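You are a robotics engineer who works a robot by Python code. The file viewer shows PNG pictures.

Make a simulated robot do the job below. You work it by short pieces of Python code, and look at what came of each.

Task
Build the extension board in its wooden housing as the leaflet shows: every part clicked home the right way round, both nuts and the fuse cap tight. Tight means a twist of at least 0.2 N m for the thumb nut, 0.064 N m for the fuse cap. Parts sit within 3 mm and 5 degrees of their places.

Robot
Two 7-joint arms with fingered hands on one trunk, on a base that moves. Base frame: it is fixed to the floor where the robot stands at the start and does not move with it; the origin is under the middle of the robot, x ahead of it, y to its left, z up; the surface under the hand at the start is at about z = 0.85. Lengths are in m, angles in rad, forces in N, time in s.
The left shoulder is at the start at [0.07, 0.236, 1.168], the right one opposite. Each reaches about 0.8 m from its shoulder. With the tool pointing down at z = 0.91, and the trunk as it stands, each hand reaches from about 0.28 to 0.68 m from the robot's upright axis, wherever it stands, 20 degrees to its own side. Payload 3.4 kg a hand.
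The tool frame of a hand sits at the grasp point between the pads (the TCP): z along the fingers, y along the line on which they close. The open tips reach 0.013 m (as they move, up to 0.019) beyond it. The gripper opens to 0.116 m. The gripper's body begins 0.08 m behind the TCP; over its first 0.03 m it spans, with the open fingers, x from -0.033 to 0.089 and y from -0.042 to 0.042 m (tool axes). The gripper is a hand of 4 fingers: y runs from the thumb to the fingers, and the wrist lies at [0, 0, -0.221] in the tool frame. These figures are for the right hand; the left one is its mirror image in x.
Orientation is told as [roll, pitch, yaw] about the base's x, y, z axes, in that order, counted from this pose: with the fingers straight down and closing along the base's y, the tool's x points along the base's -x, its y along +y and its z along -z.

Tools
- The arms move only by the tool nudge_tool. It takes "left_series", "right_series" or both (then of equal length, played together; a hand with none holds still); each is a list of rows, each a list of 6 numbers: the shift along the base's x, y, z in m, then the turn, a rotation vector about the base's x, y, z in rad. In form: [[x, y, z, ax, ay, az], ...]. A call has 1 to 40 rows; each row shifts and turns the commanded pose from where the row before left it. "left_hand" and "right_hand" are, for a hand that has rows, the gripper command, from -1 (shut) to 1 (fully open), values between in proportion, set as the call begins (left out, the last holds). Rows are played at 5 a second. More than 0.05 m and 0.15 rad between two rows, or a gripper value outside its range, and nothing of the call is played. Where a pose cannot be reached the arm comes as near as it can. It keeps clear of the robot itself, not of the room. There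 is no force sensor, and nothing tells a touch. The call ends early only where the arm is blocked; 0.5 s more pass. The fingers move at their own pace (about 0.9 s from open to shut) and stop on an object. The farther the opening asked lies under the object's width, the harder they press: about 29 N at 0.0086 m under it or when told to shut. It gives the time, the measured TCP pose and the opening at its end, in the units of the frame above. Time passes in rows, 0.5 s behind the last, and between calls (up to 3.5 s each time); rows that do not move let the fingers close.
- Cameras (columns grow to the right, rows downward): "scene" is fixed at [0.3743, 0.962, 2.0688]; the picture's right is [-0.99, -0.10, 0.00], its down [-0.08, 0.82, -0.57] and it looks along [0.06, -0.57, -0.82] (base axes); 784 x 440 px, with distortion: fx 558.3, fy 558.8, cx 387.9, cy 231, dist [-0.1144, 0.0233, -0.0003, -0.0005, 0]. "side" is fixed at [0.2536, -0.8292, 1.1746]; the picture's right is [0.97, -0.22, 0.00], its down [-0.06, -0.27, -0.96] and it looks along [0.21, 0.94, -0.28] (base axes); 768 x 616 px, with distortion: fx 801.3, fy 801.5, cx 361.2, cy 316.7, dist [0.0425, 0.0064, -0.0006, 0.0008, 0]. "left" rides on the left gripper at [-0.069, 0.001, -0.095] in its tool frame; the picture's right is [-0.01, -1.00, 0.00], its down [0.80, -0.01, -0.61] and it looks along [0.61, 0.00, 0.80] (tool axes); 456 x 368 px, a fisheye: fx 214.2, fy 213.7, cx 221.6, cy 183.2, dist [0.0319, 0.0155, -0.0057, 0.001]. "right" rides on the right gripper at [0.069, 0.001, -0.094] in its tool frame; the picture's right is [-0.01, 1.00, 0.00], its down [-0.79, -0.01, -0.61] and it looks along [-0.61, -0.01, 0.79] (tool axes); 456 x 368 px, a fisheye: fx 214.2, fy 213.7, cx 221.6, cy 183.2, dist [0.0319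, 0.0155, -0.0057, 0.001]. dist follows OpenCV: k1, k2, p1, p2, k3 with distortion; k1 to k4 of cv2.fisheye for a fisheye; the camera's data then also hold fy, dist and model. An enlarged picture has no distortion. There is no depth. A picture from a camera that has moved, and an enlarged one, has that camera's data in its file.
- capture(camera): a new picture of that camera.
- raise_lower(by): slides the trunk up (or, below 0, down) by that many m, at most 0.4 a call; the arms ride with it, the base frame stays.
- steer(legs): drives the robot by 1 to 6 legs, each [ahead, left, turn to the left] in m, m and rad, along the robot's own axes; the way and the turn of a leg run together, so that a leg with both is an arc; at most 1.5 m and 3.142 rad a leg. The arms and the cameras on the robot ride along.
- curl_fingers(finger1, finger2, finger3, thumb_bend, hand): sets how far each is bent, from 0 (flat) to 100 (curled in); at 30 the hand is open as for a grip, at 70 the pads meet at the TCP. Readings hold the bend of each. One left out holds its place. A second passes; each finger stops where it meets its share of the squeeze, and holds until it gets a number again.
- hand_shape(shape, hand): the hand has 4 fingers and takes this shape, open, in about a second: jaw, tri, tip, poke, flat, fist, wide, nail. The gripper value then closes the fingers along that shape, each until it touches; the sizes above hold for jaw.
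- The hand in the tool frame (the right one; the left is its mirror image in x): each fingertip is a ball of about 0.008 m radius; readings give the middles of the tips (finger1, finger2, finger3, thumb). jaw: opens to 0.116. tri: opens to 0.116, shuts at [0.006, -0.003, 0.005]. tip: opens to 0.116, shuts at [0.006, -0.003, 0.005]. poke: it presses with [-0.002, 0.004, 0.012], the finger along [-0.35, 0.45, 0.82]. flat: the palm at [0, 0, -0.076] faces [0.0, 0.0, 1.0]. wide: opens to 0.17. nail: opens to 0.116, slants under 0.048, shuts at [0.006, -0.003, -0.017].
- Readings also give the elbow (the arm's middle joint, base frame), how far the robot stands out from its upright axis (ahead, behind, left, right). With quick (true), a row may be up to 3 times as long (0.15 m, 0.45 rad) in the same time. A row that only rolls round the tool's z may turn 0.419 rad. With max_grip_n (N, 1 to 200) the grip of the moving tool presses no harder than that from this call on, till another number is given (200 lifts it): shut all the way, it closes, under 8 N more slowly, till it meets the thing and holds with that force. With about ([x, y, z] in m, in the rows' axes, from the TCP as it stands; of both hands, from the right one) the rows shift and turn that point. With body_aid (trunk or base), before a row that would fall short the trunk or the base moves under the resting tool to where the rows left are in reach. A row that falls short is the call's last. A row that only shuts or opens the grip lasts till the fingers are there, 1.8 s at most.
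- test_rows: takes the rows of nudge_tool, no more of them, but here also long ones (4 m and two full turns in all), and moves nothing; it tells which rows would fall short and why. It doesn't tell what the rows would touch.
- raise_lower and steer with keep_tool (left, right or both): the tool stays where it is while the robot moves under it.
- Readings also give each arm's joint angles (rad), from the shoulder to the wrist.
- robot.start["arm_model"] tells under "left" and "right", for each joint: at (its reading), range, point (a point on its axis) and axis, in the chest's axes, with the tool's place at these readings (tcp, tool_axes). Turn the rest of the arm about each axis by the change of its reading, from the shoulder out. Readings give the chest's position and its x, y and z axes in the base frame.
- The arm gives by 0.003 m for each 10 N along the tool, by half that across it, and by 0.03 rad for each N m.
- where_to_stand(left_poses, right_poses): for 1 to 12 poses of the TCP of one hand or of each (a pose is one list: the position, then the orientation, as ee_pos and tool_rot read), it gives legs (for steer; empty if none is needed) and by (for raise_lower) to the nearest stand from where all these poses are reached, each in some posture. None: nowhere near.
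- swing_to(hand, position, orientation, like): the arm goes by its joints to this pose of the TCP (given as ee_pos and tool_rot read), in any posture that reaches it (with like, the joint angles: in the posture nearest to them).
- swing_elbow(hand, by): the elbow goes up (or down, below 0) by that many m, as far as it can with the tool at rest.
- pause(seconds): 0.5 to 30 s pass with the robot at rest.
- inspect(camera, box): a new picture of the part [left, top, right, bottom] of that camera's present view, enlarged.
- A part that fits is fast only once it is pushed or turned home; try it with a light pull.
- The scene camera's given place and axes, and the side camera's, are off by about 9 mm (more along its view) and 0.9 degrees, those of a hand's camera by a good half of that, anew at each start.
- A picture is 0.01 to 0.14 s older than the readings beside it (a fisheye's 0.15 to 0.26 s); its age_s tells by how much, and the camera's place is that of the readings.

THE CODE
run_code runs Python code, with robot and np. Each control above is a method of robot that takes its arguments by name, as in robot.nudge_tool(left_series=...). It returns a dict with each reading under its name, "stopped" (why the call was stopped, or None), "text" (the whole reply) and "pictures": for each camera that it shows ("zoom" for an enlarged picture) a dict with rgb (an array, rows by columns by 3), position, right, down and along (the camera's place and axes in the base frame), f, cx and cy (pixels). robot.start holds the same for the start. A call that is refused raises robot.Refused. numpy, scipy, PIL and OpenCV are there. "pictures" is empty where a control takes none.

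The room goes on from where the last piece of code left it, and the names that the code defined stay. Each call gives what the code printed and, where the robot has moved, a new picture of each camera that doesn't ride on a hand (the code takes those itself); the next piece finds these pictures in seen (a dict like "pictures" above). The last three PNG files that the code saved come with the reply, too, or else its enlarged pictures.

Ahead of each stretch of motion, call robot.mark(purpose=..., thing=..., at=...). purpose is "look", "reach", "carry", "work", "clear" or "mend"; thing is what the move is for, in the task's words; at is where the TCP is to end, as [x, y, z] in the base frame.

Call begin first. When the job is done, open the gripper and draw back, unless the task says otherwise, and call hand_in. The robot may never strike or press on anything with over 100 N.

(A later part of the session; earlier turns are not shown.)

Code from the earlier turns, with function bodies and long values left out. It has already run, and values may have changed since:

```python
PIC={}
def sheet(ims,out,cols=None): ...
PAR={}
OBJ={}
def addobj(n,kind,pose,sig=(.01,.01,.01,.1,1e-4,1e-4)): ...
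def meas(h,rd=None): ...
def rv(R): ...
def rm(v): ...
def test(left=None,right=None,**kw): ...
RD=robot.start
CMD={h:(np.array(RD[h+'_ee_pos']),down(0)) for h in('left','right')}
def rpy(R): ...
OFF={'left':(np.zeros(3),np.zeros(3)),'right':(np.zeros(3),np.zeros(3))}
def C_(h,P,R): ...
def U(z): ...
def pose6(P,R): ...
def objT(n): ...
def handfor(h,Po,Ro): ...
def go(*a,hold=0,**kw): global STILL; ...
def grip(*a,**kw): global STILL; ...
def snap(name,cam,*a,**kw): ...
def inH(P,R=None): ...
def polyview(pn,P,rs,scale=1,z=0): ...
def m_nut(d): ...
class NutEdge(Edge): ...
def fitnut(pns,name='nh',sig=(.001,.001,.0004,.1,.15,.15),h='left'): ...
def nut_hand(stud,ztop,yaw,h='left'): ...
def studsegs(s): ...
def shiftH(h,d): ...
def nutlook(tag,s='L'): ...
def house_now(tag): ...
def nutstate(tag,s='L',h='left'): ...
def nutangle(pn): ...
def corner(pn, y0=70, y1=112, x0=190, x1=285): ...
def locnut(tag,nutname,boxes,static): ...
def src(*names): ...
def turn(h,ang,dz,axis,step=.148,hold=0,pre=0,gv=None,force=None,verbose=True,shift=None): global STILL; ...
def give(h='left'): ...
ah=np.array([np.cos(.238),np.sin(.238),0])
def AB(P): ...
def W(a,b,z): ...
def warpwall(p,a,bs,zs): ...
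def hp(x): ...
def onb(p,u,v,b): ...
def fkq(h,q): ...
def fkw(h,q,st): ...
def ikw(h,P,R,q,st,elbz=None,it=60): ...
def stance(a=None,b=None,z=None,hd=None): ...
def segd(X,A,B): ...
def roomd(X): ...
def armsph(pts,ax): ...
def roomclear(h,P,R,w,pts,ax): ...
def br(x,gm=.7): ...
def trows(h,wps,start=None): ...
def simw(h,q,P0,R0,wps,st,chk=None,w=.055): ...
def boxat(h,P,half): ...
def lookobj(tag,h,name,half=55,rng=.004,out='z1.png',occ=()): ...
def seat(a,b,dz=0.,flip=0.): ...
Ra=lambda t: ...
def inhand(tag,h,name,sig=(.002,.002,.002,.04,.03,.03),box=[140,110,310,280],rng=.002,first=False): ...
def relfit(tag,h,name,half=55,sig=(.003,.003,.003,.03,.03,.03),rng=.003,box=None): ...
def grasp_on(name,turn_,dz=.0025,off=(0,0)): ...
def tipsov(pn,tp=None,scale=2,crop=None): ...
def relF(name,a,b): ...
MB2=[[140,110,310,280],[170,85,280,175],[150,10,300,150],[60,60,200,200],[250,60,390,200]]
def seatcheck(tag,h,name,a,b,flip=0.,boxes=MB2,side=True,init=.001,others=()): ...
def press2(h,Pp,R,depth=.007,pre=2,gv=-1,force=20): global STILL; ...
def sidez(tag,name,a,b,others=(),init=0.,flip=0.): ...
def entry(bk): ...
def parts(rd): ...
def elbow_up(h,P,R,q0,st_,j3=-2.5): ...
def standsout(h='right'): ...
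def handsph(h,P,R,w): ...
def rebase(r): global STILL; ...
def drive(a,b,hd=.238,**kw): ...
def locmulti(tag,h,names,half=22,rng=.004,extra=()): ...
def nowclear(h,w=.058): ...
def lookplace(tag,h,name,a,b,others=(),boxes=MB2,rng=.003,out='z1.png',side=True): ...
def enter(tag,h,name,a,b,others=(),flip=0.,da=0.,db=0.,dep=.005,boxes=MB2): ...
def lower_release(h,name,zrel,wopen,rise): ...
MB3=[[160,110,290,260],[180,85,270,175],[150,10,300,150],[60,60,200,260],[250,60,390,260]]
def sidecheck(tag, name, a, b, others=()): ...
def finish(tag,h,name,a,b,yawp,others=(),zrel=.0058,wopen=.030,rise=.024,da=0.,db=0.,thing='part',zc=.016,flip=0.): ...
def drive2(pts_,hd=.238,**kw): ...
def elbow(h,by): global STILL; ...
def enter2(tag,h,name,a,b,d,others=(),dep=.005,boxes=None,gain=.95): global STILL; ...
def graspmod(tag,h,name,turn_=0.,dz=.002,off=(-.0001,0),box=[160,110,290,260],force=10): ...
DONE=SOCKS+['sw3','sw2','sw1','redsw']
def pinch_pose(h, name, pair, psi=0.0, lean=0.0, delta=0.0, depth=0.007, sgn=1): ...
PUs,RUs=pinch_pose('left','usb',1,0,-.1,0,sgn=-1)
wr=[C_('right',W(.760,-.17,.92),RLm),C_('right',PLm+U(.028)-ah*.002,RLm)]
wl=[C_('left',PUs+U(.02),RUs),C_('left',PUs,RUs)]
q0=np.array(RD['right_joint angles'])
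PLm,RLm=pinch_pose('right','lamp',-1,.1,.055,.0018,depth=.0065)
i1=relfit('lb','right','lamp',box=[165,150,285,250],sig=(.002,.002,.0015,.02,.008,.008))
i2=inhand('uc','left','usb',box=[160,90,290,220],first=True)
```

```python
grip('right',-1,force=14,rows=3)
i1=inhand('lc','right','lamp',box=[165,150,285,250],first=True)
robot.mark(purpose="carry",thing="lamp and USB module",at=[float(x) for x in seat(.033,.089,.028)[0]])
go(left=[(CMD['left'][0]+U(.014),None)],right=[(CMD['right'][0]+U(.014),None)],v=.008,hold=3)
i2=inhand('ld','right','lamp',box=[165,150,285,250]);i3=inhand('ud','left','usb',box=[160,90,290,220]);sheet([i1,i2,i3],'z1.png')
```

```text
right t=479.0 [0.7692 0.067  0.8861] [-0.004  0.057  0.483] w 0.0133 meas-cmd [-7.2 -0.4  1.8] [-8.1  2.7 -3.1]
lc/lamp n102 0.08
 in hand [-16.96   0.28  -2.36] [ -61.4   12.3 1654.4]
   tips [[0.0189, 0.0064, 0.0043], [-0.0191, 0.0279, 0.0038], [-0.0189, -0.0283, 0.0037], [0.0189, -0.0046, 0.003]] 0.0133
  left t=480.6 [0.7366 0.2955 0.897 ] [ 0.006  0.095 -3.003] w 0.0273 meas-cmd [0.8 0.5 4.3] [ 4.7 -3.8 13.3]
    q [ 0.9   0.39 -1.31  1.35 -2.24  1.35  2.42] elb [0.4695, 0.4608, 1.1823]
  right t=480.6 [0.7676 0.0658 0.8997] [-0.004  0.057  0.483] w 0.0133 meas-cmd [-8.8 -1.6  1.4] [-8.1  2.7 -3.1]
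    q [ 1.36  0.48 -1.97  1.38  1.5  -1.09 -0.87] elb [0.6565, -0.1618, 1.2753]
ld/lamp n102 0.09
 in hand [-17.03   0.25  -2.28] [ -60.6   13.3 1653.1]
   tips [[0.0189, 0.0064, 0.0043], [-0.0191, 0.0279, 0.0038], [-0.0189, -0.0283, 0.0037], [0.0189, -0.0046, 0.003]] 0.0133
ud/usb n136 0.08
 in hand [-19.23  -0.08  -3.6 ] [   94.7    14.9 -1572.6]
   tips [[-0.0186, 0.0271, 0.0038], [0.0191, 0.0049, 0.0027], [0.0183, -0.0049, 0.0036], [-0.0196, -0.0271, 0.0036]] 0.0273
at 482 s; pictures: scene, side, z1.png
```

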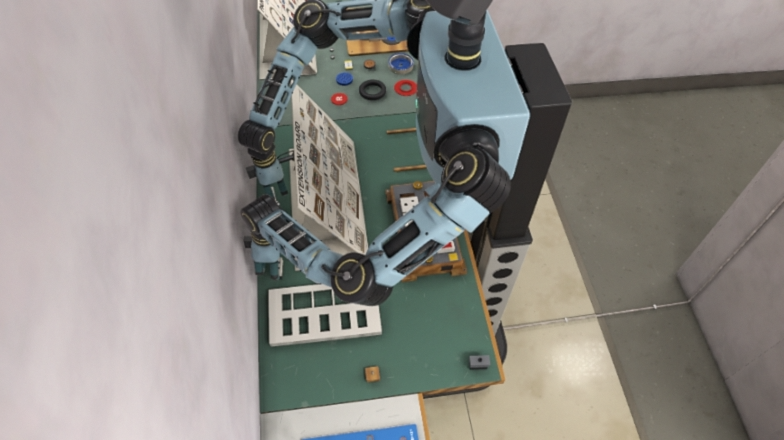

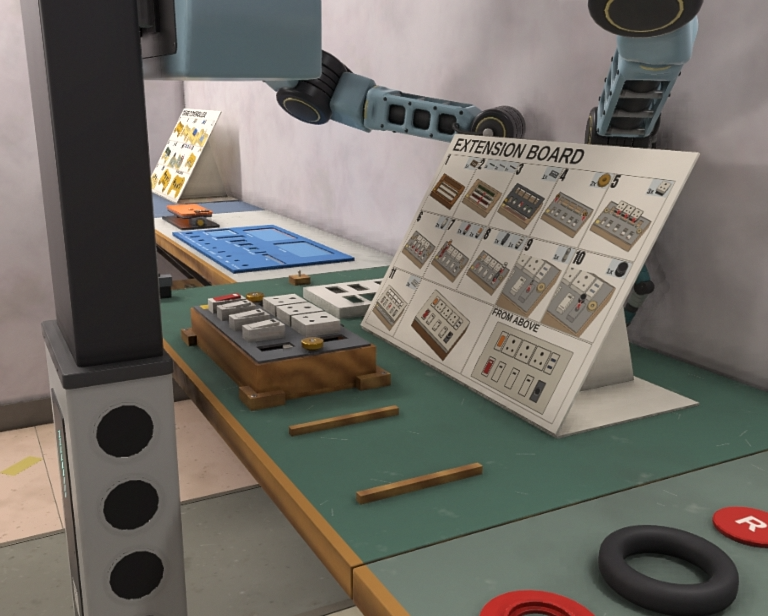

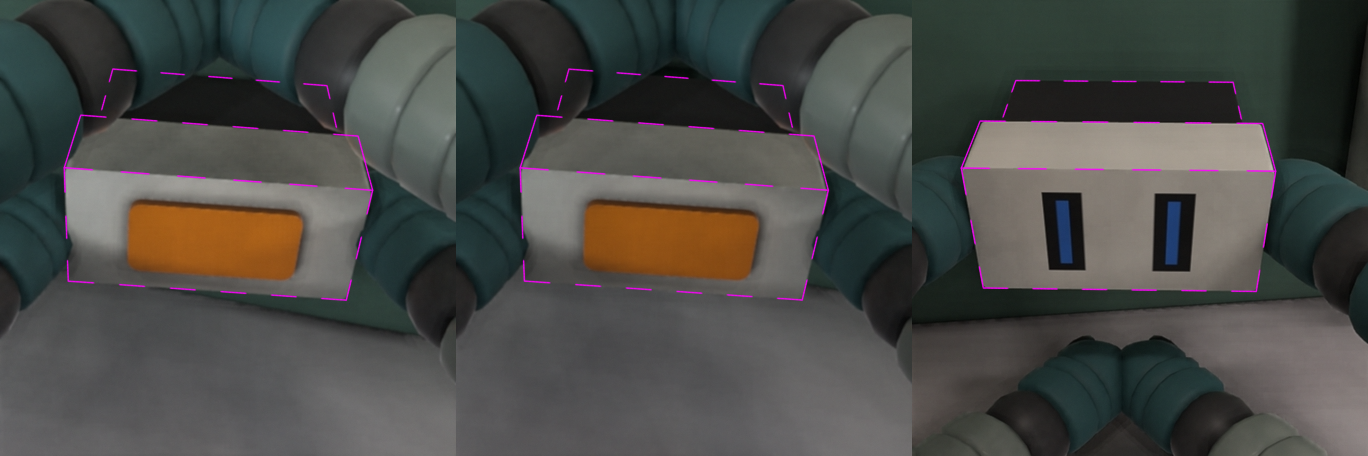

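```python
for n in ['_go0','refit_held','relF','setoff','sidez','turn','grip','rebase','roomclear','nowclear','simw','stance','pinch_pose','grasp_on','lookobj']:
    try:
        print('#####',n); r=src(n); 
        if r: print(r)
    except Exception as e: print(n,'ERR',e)
from PIL import Image
Image.fromarray(robot.capture(camera='scene')['pictures']['scene']['rgb']).resize((1568,880)).save('z1.png')
Image.fromarray(robot.capture(camera='side')['pictures']['side']['rgb']).save('z2.png')
```

```text
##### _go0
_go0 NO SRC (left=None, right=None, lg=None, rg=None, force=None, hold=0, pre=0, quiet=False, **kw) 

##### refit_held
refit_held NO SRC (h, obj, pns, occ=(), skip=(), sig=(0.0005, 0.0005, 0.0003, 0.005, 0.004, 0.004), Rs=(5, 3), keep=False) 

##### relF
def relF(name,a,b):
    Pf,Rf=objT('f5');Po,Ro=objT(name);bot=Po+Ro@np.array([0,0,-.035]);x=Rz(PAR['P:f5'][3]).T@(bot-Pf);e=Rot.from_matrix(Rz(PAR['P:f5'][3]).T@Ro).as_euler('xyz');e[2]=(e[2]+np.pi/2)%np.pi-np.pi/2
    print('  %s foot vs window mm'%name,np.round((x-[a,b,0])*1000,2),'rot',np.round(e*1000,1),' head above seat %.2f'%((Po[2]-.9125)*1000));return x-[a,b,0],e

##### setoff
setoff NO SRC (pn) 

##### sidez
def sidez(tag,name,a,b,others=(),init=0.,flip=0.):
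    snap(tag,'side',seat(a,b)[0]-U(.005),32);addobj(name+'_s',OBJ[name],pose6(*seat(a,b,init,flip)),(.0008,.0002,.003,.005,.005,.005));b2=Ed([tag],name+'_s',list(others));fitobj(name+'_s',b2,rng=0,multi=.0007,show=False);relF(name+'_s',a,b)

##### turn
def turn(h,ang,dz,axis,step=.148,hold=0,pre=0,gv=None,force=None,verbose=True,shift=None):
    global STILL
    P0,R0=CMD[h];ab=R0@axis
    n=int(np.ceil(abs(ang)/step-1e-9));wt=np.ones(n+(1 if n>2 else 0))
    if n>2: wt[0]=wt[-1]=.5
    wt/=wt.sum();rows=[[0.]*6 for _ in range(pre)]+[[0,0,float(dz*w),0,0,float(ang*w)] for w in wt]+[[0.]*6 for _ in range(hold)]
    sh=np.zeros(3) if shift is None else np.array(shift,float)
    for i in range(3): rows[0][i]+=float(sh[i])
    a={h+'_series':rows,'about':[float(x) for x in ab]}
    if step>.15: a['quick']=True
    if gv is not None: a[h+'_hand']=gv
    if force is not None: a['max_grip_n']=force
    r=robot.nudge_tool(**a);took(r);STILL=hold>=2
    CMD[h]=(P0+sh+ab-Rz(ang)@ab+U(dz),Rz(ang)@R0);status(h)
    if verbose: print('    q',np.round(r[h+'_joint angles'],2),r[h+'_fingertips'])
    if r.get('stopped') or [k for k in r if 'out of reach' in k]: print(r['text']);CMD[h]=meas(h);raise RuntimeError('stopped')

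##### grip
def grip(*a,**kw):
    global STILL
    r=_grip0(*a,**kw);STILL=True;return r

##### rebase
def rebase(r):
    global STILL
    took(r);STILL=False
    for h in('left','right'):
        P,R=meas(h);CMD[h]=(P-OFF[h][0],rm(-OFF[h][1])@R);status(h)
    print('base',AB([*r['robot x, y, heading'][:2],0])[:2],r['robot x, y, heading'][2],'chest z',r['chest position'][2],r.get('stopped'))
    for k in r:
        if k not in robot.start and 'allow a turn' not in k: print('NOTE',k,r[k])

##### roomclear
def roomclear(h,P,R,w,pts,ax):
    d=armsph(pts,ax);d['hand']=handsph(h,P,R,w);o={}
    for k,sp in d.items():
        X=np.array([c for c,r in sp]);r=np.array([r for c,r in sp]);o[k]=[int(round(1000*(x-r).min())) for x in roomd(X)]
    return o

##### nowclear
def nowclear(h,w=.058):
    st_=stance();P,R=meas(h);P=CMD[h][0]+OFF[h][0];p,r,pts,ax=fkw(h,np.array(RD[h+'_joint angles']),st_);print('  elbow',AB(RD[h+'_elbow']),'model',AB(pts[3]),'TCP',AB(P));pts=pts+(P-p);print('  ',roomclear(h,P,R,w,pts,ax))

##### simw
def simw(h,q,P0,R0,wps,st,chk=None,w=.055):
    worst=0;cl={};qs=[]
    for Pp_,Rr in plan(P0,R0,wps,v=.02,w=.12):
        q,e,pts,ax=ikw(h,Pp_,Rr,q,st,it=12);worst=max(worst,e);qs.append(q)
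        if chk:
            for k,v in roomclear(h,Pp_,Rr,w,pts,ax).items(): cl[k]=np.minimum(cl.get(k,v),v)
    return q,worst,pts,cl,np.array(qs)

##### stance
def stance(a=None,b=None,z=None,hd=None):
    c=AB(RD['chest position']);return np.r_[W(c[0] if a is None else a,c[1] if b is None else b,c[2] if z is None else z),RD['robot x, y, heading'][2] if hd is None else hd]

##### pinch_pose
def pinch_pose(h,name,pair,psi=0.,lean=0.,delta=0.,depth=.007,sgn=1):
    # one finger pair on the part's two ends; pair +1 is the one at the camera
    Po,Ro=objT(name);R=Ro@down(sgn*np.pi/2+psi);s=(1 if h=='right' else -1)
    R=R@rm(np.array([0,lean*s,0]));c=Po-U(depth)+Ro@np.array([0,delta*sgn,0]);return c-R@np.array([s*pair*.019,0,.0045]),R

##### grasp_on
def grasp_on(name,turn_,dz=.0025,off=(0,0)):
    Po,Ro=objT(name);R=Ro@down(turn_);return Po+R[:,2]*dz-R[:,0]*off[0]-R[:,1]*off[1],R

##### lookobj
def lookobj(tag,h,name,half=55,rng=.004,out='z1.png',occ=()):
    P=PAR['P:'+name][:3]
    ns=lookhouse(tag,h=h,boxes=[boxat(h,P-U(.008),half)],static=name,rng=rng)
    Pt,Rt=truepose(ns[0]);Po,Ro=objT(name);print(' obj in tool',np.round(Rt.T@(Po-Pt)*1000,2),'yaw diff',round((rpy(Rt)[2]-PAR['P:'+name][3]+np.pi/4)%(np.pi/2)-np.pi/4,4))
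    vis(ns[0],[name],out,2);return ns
at 485 s; pictures: z1.png, z2.png
```

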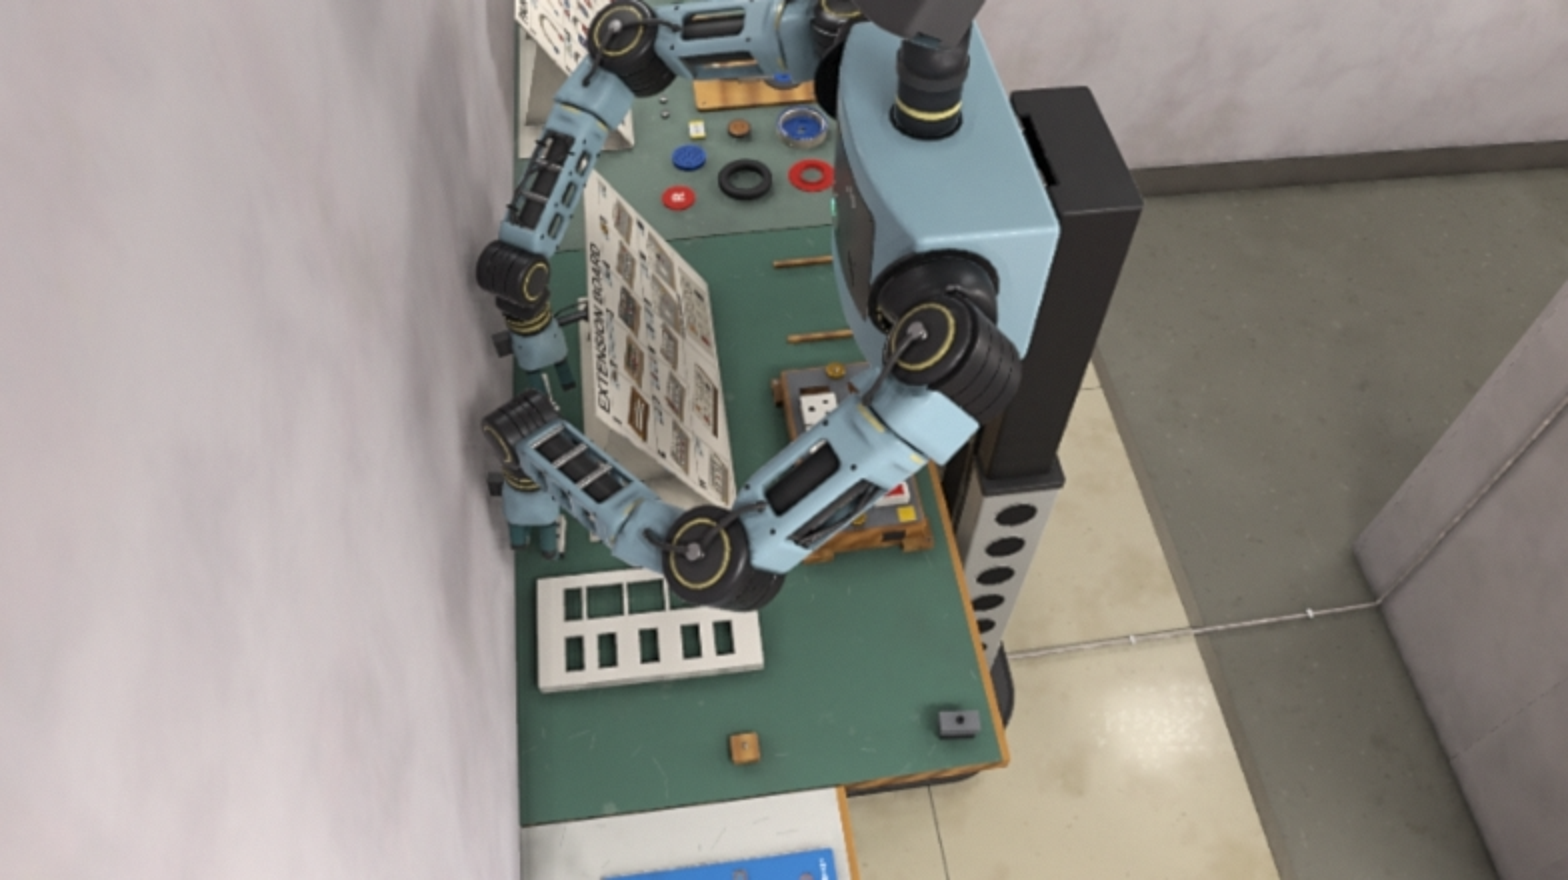

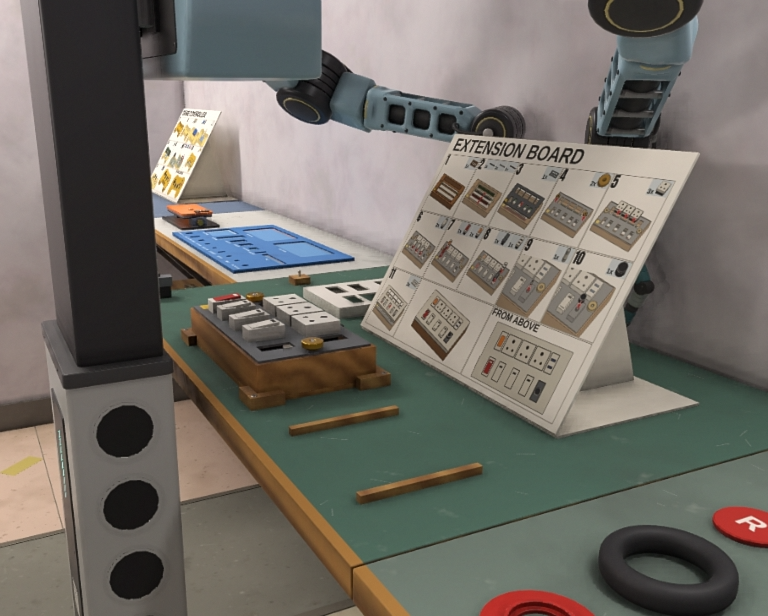

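```python
a=robot.inspect(camera='side',box=[440,290,600,430])['pictures']['zoom']['rgb'];Image.fromarray(a).save('z1.png')
a=robot.inspect(camera='side',box=[480,220,650,350])['pictures']['zoom']['rgb'];Image.fromarray(a).save('z2.png')
a=robot.inspect(camera='side',box=[355,220,525,370])['pictures']['zoom']['rgb'];Image.fromarray(a).save('z3.png')
st=stance()
wr=[(W(.760,-.17,.92),RLm),(W(.757,-.245,.932),RLm),(W(.753,-.35,.945),RLm),(W(.735,-.42,.975),RLm)]
q=np.array(RD['right_joint angles']);P0=CMD['right'][0]+OFF['right'][0];R0=RLm
for w_ in wr:
    q,worst,pts,cl,qs=simw('right',q,P0,R0,[w_],st,chk=True);print(AB(w_[0]),np.round(q,2),round(worst,4),{k:list(v) for k,v in cl.items()});P0,R0=w_
qr=q
wl=[(W(.783,.118,.926),RUs),(W(.77,.16,.94),RUs),(W(.735,.215,.97),RUs)]
q=np.array(RD['left_joint angles']);P0=CMD['left'][0]+OFF['left'][0];R0=RUs
for w_ in wl:
    q,worst,pts,cl,qs=simw('left',q,P0,R0,[w_],st,chk=True);print(AB(w_[0]),np.round(q,2),round(worst,4),{k:list(v) for k,v in cl.items()});P0,R0=w_
ql=q
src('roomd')
print(rpy(RLm),rpy(RUs))
```

```text
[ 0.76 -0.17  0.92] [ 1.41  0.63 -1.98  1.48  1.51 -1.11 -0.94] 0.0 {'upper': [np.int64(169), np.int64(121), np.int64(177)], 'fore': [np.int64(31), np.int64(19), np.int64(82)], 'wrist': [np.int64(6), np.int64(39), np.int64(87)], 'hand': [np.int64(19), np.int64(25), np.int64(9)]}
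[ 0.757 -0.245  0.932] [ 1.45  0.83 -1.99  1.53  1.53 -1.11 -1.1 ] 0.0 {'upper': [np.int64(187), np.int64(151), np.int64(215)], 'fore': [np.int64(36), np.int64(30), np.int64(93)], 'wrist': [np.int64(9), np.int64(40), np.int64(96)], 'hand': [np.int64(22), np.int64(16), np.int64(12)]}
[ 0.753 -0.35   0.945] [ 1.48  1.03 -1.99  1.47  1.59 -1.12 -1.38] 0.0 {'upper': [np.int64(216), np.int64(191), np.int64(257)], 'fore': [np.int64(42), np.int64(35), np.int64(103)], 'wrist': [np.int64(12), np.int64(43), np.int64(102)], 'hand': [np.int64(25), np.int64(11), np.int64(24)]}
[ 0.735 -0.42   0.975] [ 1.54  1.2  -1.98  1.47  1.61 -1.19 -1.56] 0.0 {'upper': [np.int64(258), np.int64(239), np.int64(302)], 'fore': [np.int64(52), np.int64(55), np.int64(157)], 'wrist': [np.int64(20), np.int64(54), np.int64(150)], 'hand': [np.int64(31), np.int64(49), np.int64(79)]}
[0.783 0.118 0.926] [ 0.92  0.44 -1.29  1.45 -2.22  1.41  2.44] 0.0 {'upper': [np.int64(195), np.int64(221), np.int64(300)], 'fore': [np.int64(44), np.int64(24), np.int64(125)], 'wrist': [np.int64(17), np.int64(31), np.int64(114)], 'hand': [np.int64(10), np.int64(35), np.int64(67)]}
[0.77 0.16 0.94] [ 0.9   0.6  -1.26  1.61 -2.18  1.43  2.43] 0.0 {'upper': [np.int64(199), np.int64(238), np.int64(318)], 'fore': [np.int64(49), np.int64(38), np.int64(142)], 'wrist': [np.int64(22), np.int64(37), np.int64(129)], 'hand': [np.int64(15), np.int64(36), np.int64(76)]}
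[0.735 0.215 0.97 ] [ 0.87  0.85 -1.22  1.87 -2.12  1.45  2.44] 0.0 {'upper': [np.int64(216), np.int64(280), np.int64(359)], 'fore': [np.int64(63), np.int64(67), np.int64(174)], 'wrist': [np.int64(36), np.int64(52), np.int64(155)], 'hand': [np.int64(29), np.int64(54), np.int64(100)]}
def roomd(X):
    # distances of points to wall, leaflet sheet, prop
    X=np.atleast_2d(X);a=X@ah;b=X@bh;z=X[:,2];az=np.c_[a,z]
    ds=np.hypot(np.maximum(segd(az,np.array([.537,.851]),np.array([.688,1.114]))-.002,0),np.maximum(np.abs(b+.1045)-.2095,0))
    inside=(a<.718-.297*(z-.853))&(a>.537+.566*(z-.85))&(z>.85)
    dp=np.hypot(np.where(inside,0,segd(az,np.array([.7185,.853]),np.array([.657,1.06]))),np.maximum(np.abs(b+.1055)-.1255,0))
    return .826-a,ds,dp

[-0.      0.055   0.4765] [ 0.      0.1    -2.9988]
at 487 s; pictures: z1.png, z2.png, z3.png
```

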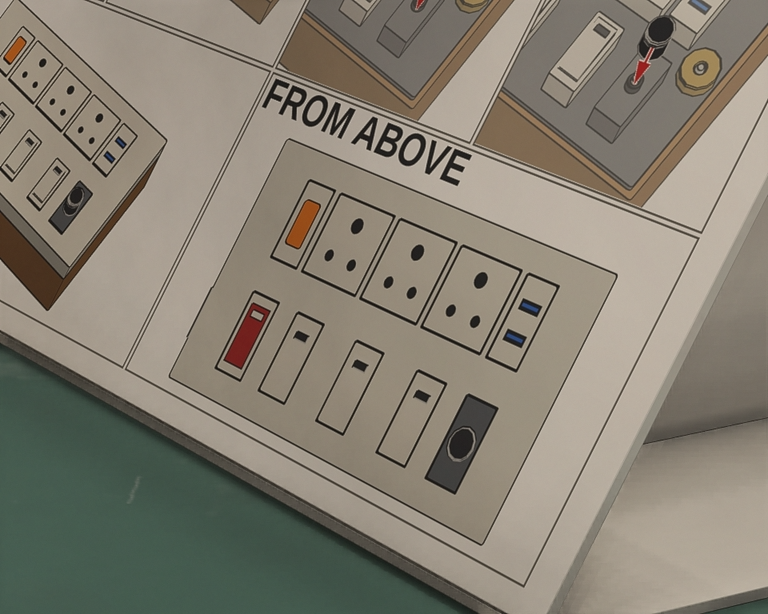

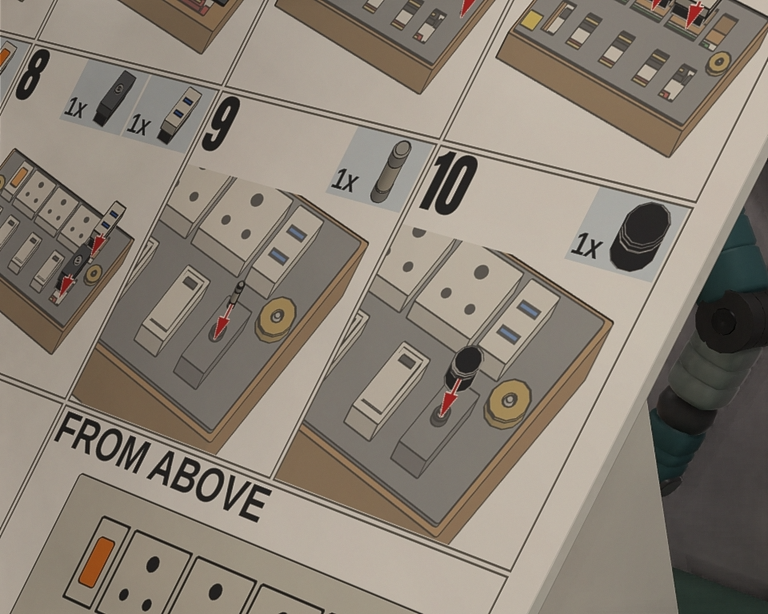

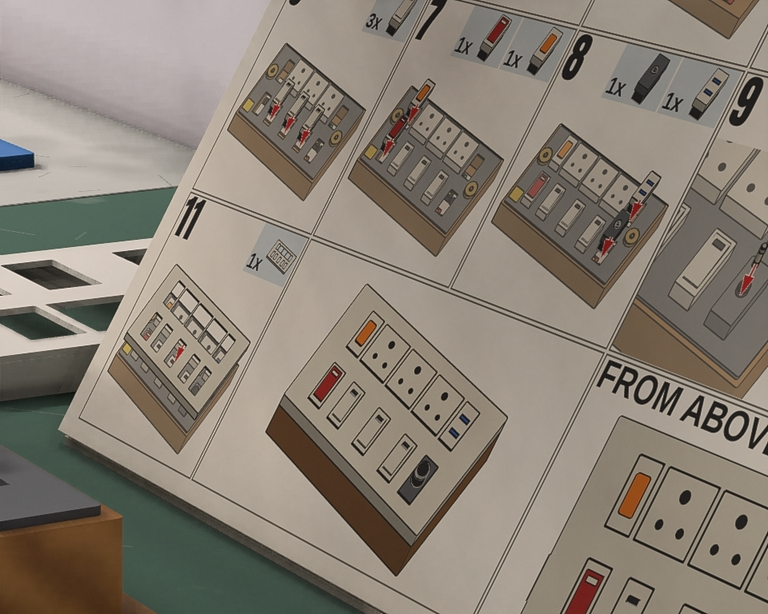

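```python
robot.mark(purpose="carry",thing="lamp and USB unit",at=[float(x) for x in W(.735,-.42,.975)])
go(right=[C_('right',*wr[0]),C_('right',*wr[1])],left=[C_('left',*wl[0]),C_('left',*wl[1])],v=.02,blend=.012)
nowclear('right');nowclear('left')
for h in('left','right'): print(h,AB(meas(h)[0]),RD[h+'_width'],RD[h+'_fingertips'])
```

```text
left t=490.1 [0.7104 0.3365 0.9399] [ 0.006  0.095 -3.001] w 0.0267 meas-cmd [ 1.  -0.1  5.1] [0.1 0.  9.1]
    q [ 0.91  0.6  -1.26  1.61 -2.18  1.44  2.43] elb [0.4424, 0.5144, 1.1963]
  right t=490.1 [ 0.7936 -0.059   0.9317] [0.001 0.048 0.482] w 0.0133 meas-cmd [-7.2 -1.9  0. ] [-7.2 -2.8 -0.4]
    q [ 1.47  0.85 -2.01  1.55  1.53 -1.1  -1.09] elb [0.6281, -0.2538, 1.3082]
  elbow [ 0.5506 -0.3947  1.3082] model [ 0.5501 -0.4001  1.3064] TCP [ 0.757 -0.245  0.932]
   {'upper': [216, 189, 254], 'fore': [44, 33, 100], 'wrist': [14, 41, 100], 'hand': [25, 16, 24]}
  elbow [0.5512 0.3956 1.1963] model [0.5535 0.3915 1.1979] TCP [0.77 0.16 0.94]
   {'upper': [211, 273, 352], 'fore': [59, 63, 170], 'wrist': [32, 51, 152], 'hand': [25, 54, 96]}
left [0.7697 0.1595 0.9399] 0.0267 [[-0.0186, 0.0271, 0.0038], [0.0191, 0.0049, 0.0027], [0.0183, -0.0049, 0.0036], [-0.0192, -0.0283, 0.0036]]
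right [ 0.7573 -0.2444  0.9317] 0.0133 [[0.0189, 0.0064, 0.0043], [-0.0191, 0.0279, 0.0038], [-0.0189, -0.0283, 0.0037], [0.0189, -0.0046, 0.003]]
at 490 s; pictures: scene, side
```

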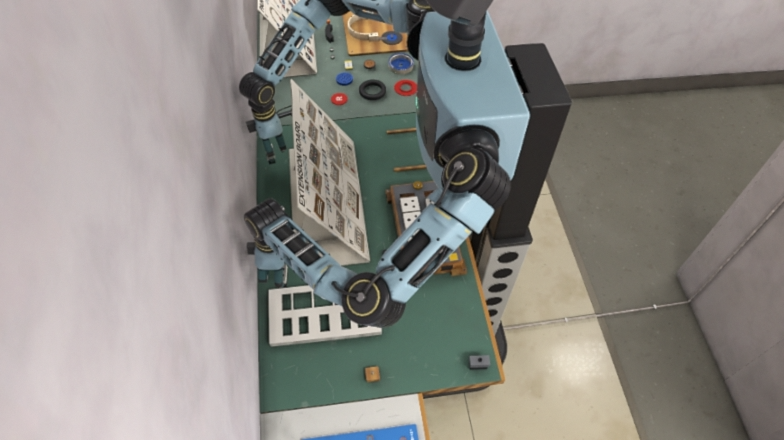

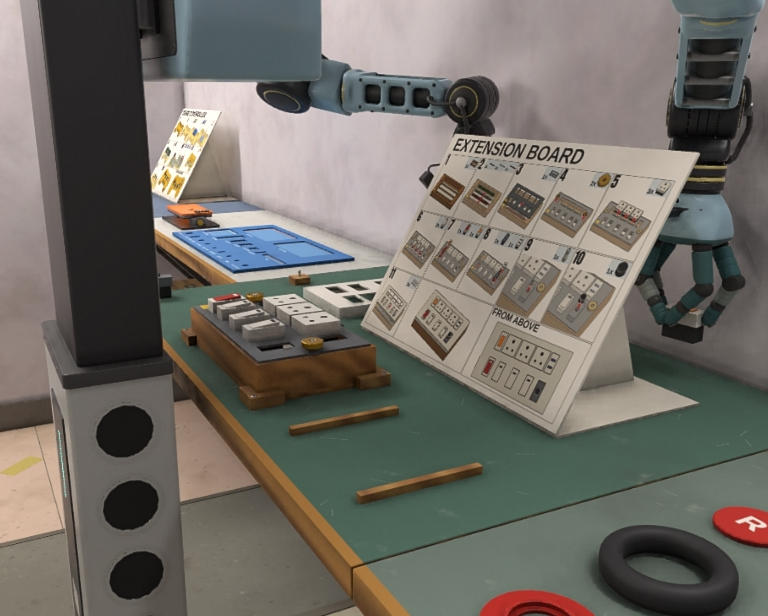

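```python
STILL=True
i1=inhand('ux1','left','usb',box=[160,90,290,220])
i2=inhand('lx1','right','lamp',box=[165,150,285,250])
sheet([i1,i2],'z1.png')
```

```text
ux1/usb n134 0.10
 in hand [-19.16  -0.38  -3.32] [   94.6     7.  -1572. ]
   tips [[-0.0186, 0.0271, 0.0038], [0.0191, 0.0049, 0.0027], [0.0183, -0.0049, 0.0036], [-0.0192, -0.0283, 0.0036]] 0.0267
lx1/lamp n96 0.08
 in hand [-17.17  -0.49  -2.03] [ -60.7   14.3 1647.8]
   tips [[0.0189, 0.0064, 0.0043], [-0.0191, 0.0279, 0.0038], [-0.0189, -0.0283, 0.0037], [0.0189, -0.0046, 0.003]] 0.0133
at 493 s; pictures: z1.png
```

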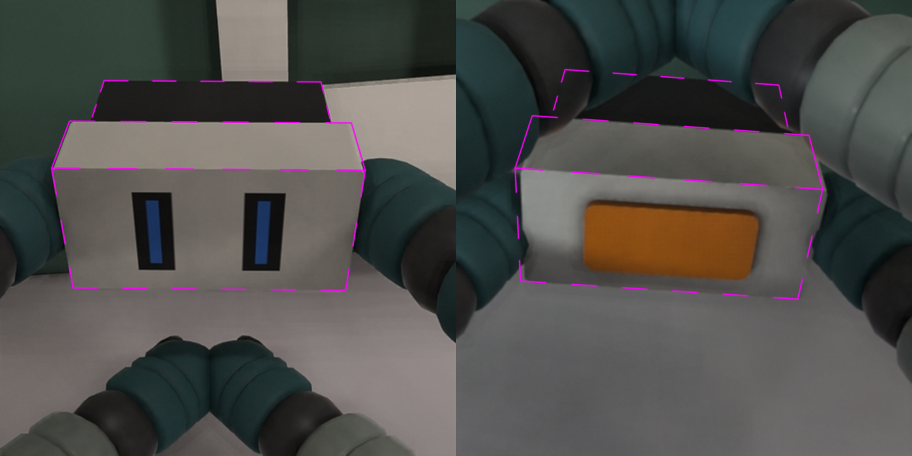

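```python
go(right=[C_('right',*wr[2]),C_('right',*wr[3])],left=[C_('left',*wl[2])],v=.024,blend=.015)
for h in('left','right'):
    q=np.array(RD[h+'_joint angles']);P,R=meas(h);c=AB(RD['chest position']);cl={}
    for a_ in np.linspace(c[0],.10,12):
        st=stance(a=a_);p,r,pts,ax=fkw(h,q,st)
        for k,v in roomclear(h,p,r,.058,pts,ax).items(): cl[k]=np.minimum(cl.get(k,v),v)
    print(h,AB(P),{k:[int(x) for x in v] for k,v in cl.items()},RD[h+'_width'])
```

```text
left t=497.6 [0.6632 0.382  0.969 ] [ 0.006  0.095 -3.003] w 0.0267 meas-cmd [0.7 0.2 4.2] [0.1 0.  7.1]
    q [ 0.87  0.85 -1.2   1.87 -2.12  1.46  2.43] elb [0.3937, 0.5569, 1.2152]
  right t=497.6 [ 0.8139 -0.2339  0.9747] [0.001 0.048 0.482] w 0.0133 meas-cmd [-6.8 -1.5  0. ] [-7.2 -2.8 -0.4]
    q [ 1.54  1.22 -1.97  1.48  1.6  -1.19 -1.57] elb [0.5624, -0.3344, 1.3251]
left [0.7346 0.2149 0.969 ] {'upper': [249, 339, 409], 'fore': [96, 117, 219], 'wrist': [69, 90, 191], 'hand': [62, 42, 127]} 0.0267
right [ 0.7358 -0.4192  0.9747] {'upper': [300, 280, 333], 'fore': [75, 106, 205], 'wrist': [44, 89, 188], 'hand': [49, 40, 123]} 0.0133
at 498 s; pictures: scene, side
```

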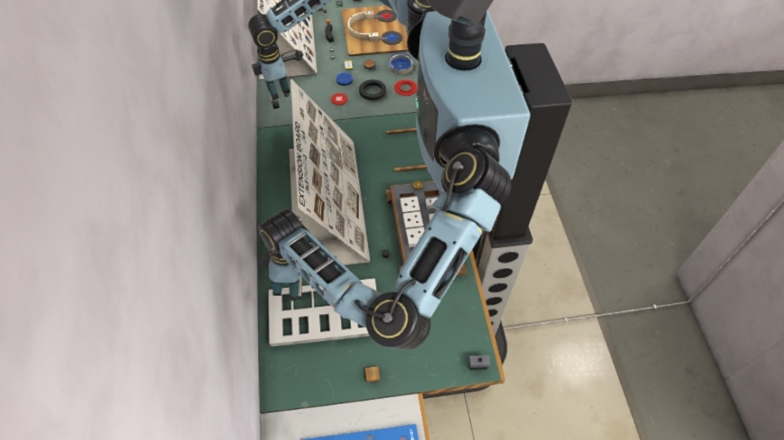

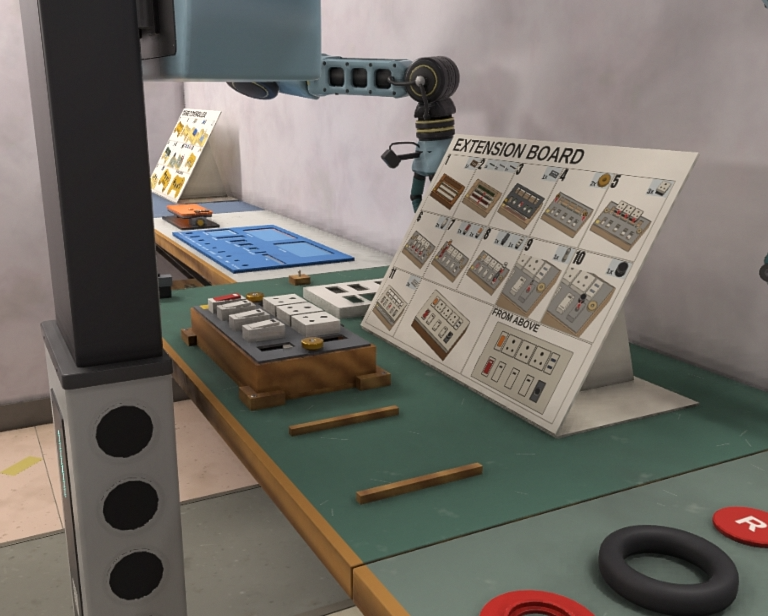

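```python
robot.mark(purpose="carry",thing="lamp",at=[float(x) for x in seat(.033,.089,.03)[0]])
drive2([(.10,.03)])
house_now('hn7')
for fl in (0,np.pi):
    P,R=handfor('right',*seat(.033,.089,.03,fl));print('lamp',fl,AB(P),rpy(R))
    P,R=handfor('left',*seat(.033,-.089,.03,fl));print('usb',fl,AB(P),rpy(R))
for n in DONE: print(n,np.round(inH(*objT(n))[0]*1000,1),np.round(PAR['P:'+n][3],3))
print(MB3,MB2)
```

```text
left t=500.3 [0.4825 0.3421 0.9694] [ 0.004  0.096 -2.991] w 0.0267 meas-cmd [1.1 0.4 5.2] [ 6.7 -4.1 11.8]
  right t=500.3 [ 0.6377 -0.2727  0.9745] [0.001 0.049 0.487] w 0.0133 meas-cmd [-7.4 -2.5  0.3] [-11.4   3.   -5.8]
base [0.0986 0.0305] 0.239 chest z 1.3385 None
[0.0037, 0.0002, 1.0]
 frame at [-0.33  1.2 ] 2.8 [0.3 0.6]
lamp 0 [0.4137 0.1041 0.9415] [-0.0095  0.0617  1.8887]
usb 0 [ 0.4137 -0.0373  0.941 ] [ 0.0069  0.0946 -1.3312]
lamp 3.141592653589793 [0.4119 0.1386 0.9415] [-0.0095  0.0617 -1.2529]
usb 3.141592653589793 [ 0.413  -0.0761  0.941 ] [0.0069 0.0946 1.8104]
sock1 [ 32.3 -48.7  18. ] 0.239
sock2 [32.3  1.3 18. ] 0.239
sock3 [32.2 51.3 18. ] 0.239
sw3 [-33.7 -48.8  18. ] 0.239
sw2 [-33.8  51.2  18. ] 0.239
sw1 [-33.7   1.2  18. ] 0.239
redsw [-33.8  90.2  18. ] 0.239
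[[160, 110, 290, 260], [180, 85, 270, 175], [150, 10, 300, 150], [60, 60, 200, 260], [250, 60, 390, 260]] [[140, 110, 310, 280], [170, 85, 280, 175], [150, 10, 300, 150], [60, 60, 200, 200], [250, 60, 390, 200]]
at 501 s; pictures: scene, side, 1273_zoom.png, 1275_zoom.png
```

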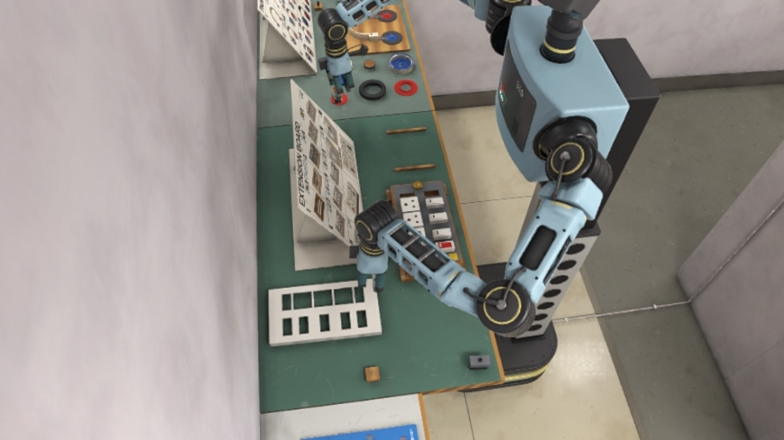

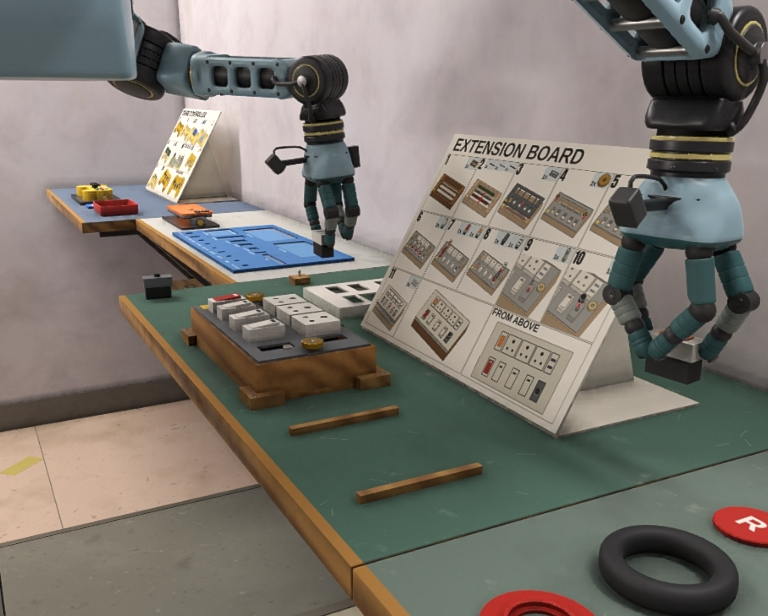

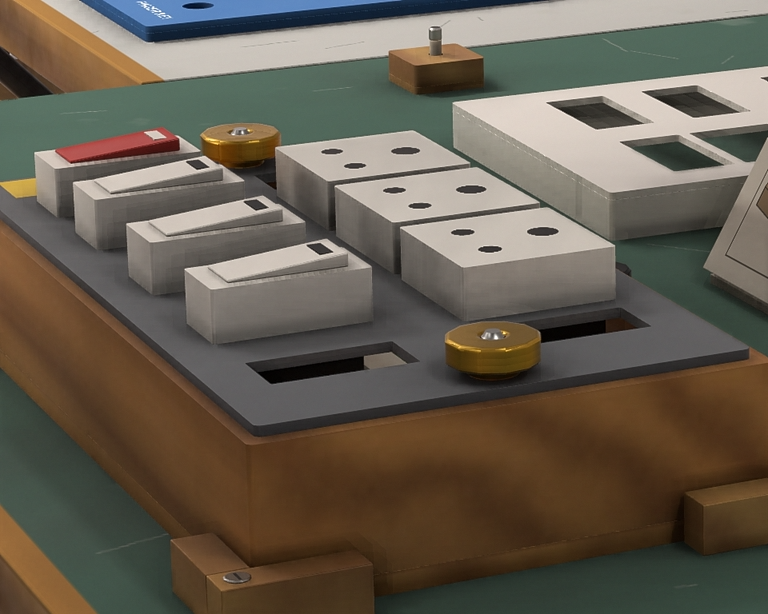

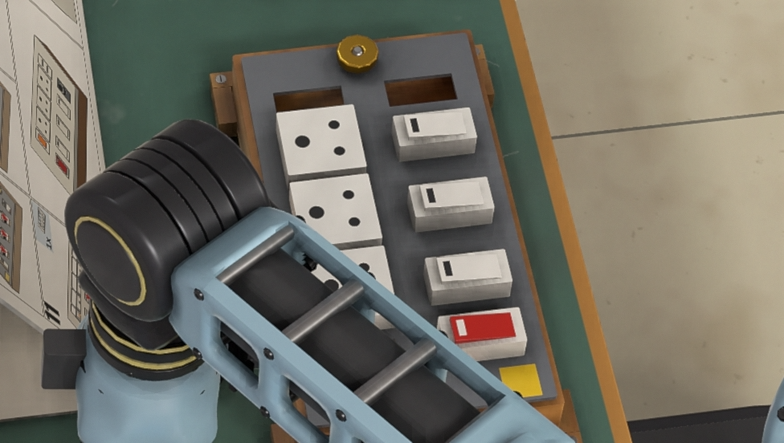

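```python
for n,(a,b) in dict(sock1=(.033,-.05),sock2=(.033,0),sock3=(.033,.05),sw3=(-.033,-.05),sw1=(-.033,0),sw2=(-.033,.05),redsw=(-.033,.089)).items():
    addobj(n,OBJ[n],pose6(*seat(a,b)),(.0003,.0003,.0002,.005,.001,.001))
Ph,Rh=handfor('right',*seat(.033,.089,.040,np.pi))
def slerpR(R0,R1,u): return rm(rv(R1@R0.T)*u)@R0
Pu,Ru=handfor('left',*seat(.033,-.089,.040,np.pi))
wr=[(W(.46,-.30,.99),slerpR(RLm,Rh,.35)),(W(.415,-.08,.99),slerpR(RLm,Rh,.8)),(Ph+U(.02),Rh),(Ph,Rh)]
wl=[(W(.47,.36,.99),Ru)]
st=stance()
for h,ww in(('right',wr),('left',wl)):
    q=np.array(RD[h+'_joint angles']);P0,R0=meas(h)
    for w_ in ww:
        q,worst,pts,cl,qs=simw(h,q,P0,R0,[w_],st,chk=True);print(h,AB(w_[0]),np.round(q,2),round(worst,4),AB(pts[3]),min(min(v) for v in cl.values()));P0,R0=w_
print(test(right=[C_('right',*w_) for w_ in wr],left=[C_('left',*w_) for w_ in wl],v=.03))
```

```text
right [ 0.46 -0.3   0.99] [ 1.57  1.38 -2.    2.08  1.41 -1.23 -0.48] 0.0 [ 0.2464 -0.4735  1.3262] 53
right [ 0.415 -0.08   0.99 ] [ 1.44  0.77 -1.9   2.23  1.26 -1.25  1.09] 0.0 [ 0.3818 -0.3805  1.3005] 98
right [0.4119 0.1386 0.9715] [ 1.28 -0.03 -1.78  1.62  1.27 -1.33  1.63] 0.0 [ 0.4287 -0.1732  1.2539] 123
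right [0.4119 0.1386 0.9515] [ 1.24 -0.04 -1.81  1.58  1.24 -1.3   1.61] 0.0 [ 0.4253 -0.1709  1.2449] 115
left [0.47 0.36 0.99] [ 0.84  1.44 -1.23  2.05 -1.75  1.23  0.61] 0.0 [0.2229 0.53   1.3046] 78
23 rows: every row is in reach
left fingertips at the last pose, as now bent (base frame): [[0.339, 0.472, 0.984], [0.37, 0.441, 0.989], [0.38, 0.443, 0.988], [0.393, 0.485, 0.984]]
right fingertips at the last pose, as now bent (base frame): [[0.365, 0.251, 0.95], [0.398, 0.222, 0.947], [0.345, 0.205, 0.948], [0.356, 0.248, 0.951]]
{'stopped': None, 'text': 'every row is in reach\nleft fingertips at the last pose, as now bent (base frame): [[0.339, 0.472, 0.984], [0.37, 0.441, 0.989], [0.38, 0.443, 0.988], [0.393, 0.485, 0.984]]\nright fingertips at the last pose, as now bent (base frame): [[0.365, 0.251, 0.95], [0.398, 0.222, 0.947], [0.345, 0.205, 0.948], [0.356, 0.248, 0.951]]', 'every row is in reach': '', 'left fingertips at the last pose, as now bent (base frame)': [[0.339, 0.472, 0.984], [0.37, 0.441, 0.989], [0.38, 0.443, 0.988], [0.393, 0.485, 0.984]], 'right fingertips at the last pose, as now bent (base frame)': [[0.365, 0.251, 0.95], [0.398, 0.222, 0.947], [0.345, 0.205, 0.948], [0.356, 0.248, 0.951]], 'pictures': {}}
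at 503 s; pictures: scene, side
```

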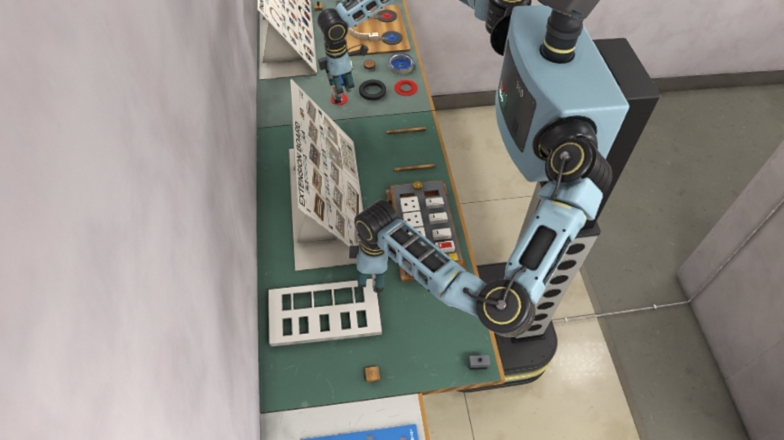

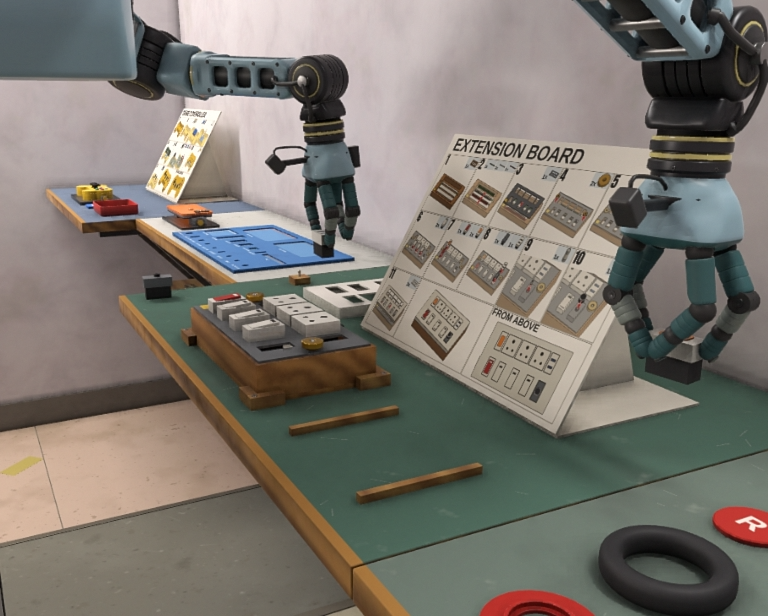

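```python
wr[-1]=(Ph+U(.003),Rh)
go(right=[C_('right',*w_) for w_ in wr],left=[C_('left',*w_) for w_ in wl],v=.028,hold=3,blend=.02)
LB=[[165,150,285,250],[150,60,300,200],[150,10,300,150],[60,60,200,260],[250,60,390,260]]
snap('lp0','right');Image.fromarray(PIC['lp0']['rgb']).resize((912,736)).save('z2.png')
d,e=lookplace('lp1','right','lamp',.033,.089,others=['sock3','sock2','redsw','sw2'],boxes=LB,rng=.006)
```

```text
left t=511.6 [0.3704 0.4593 0.9888] [0.006 0.111 1.81 ] w 0.0274 meas-cmd [-0.4 -1.   4. ] [-9.  -8.8 11.6]
    q [ 0.81  1.44 -1.19  2.07 -1.74  1.23  0.62] elb [0.0888, 0.569, 1.3026]
  right t=511.6 [0.3668 0.2308 0.9556] [-0.017  0.077 -1.256] w 0.0133 meas-cmd [-8.2 -3.5  1.4] [ 0.9 14.9 -8.4]
    q [ 1.25 -0.   -1.8   1.63  1.24 -1.29  1.62] elb [0.4553, -0.0711, 1.2474]
 fit [0.07 1.35 1.11 0.53 0.32 0.11 0.22 0.33 0.28 0.19]
 true right [0.3661 0.2298 0.9543] [-0.0131  0.0829 -1.2555] true-cmd [-8.92 -4.47  0.08] [ 7.7 13.  -8.2]
lp1a/lamp n109 0.18; lp1b/lamp n58 0.22
 in hand [-17.46   0.28  -2.04] [ -60.9    9.4 1637.3]
  lamp in housing frame mm [31.23 88.52 60.35] rot mrad [  -20.9    -9.2 -3130.3] +- [0.05 0.08 0.12 2.59 1.61 3.37]
  lamp foot vs window mm [-1.52 -1.05 22.47] rot [-20.9  -9.2   8.5]  head above seat 42.36
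at 515 s; pictures: scene, side, z2.png, z1.png
```

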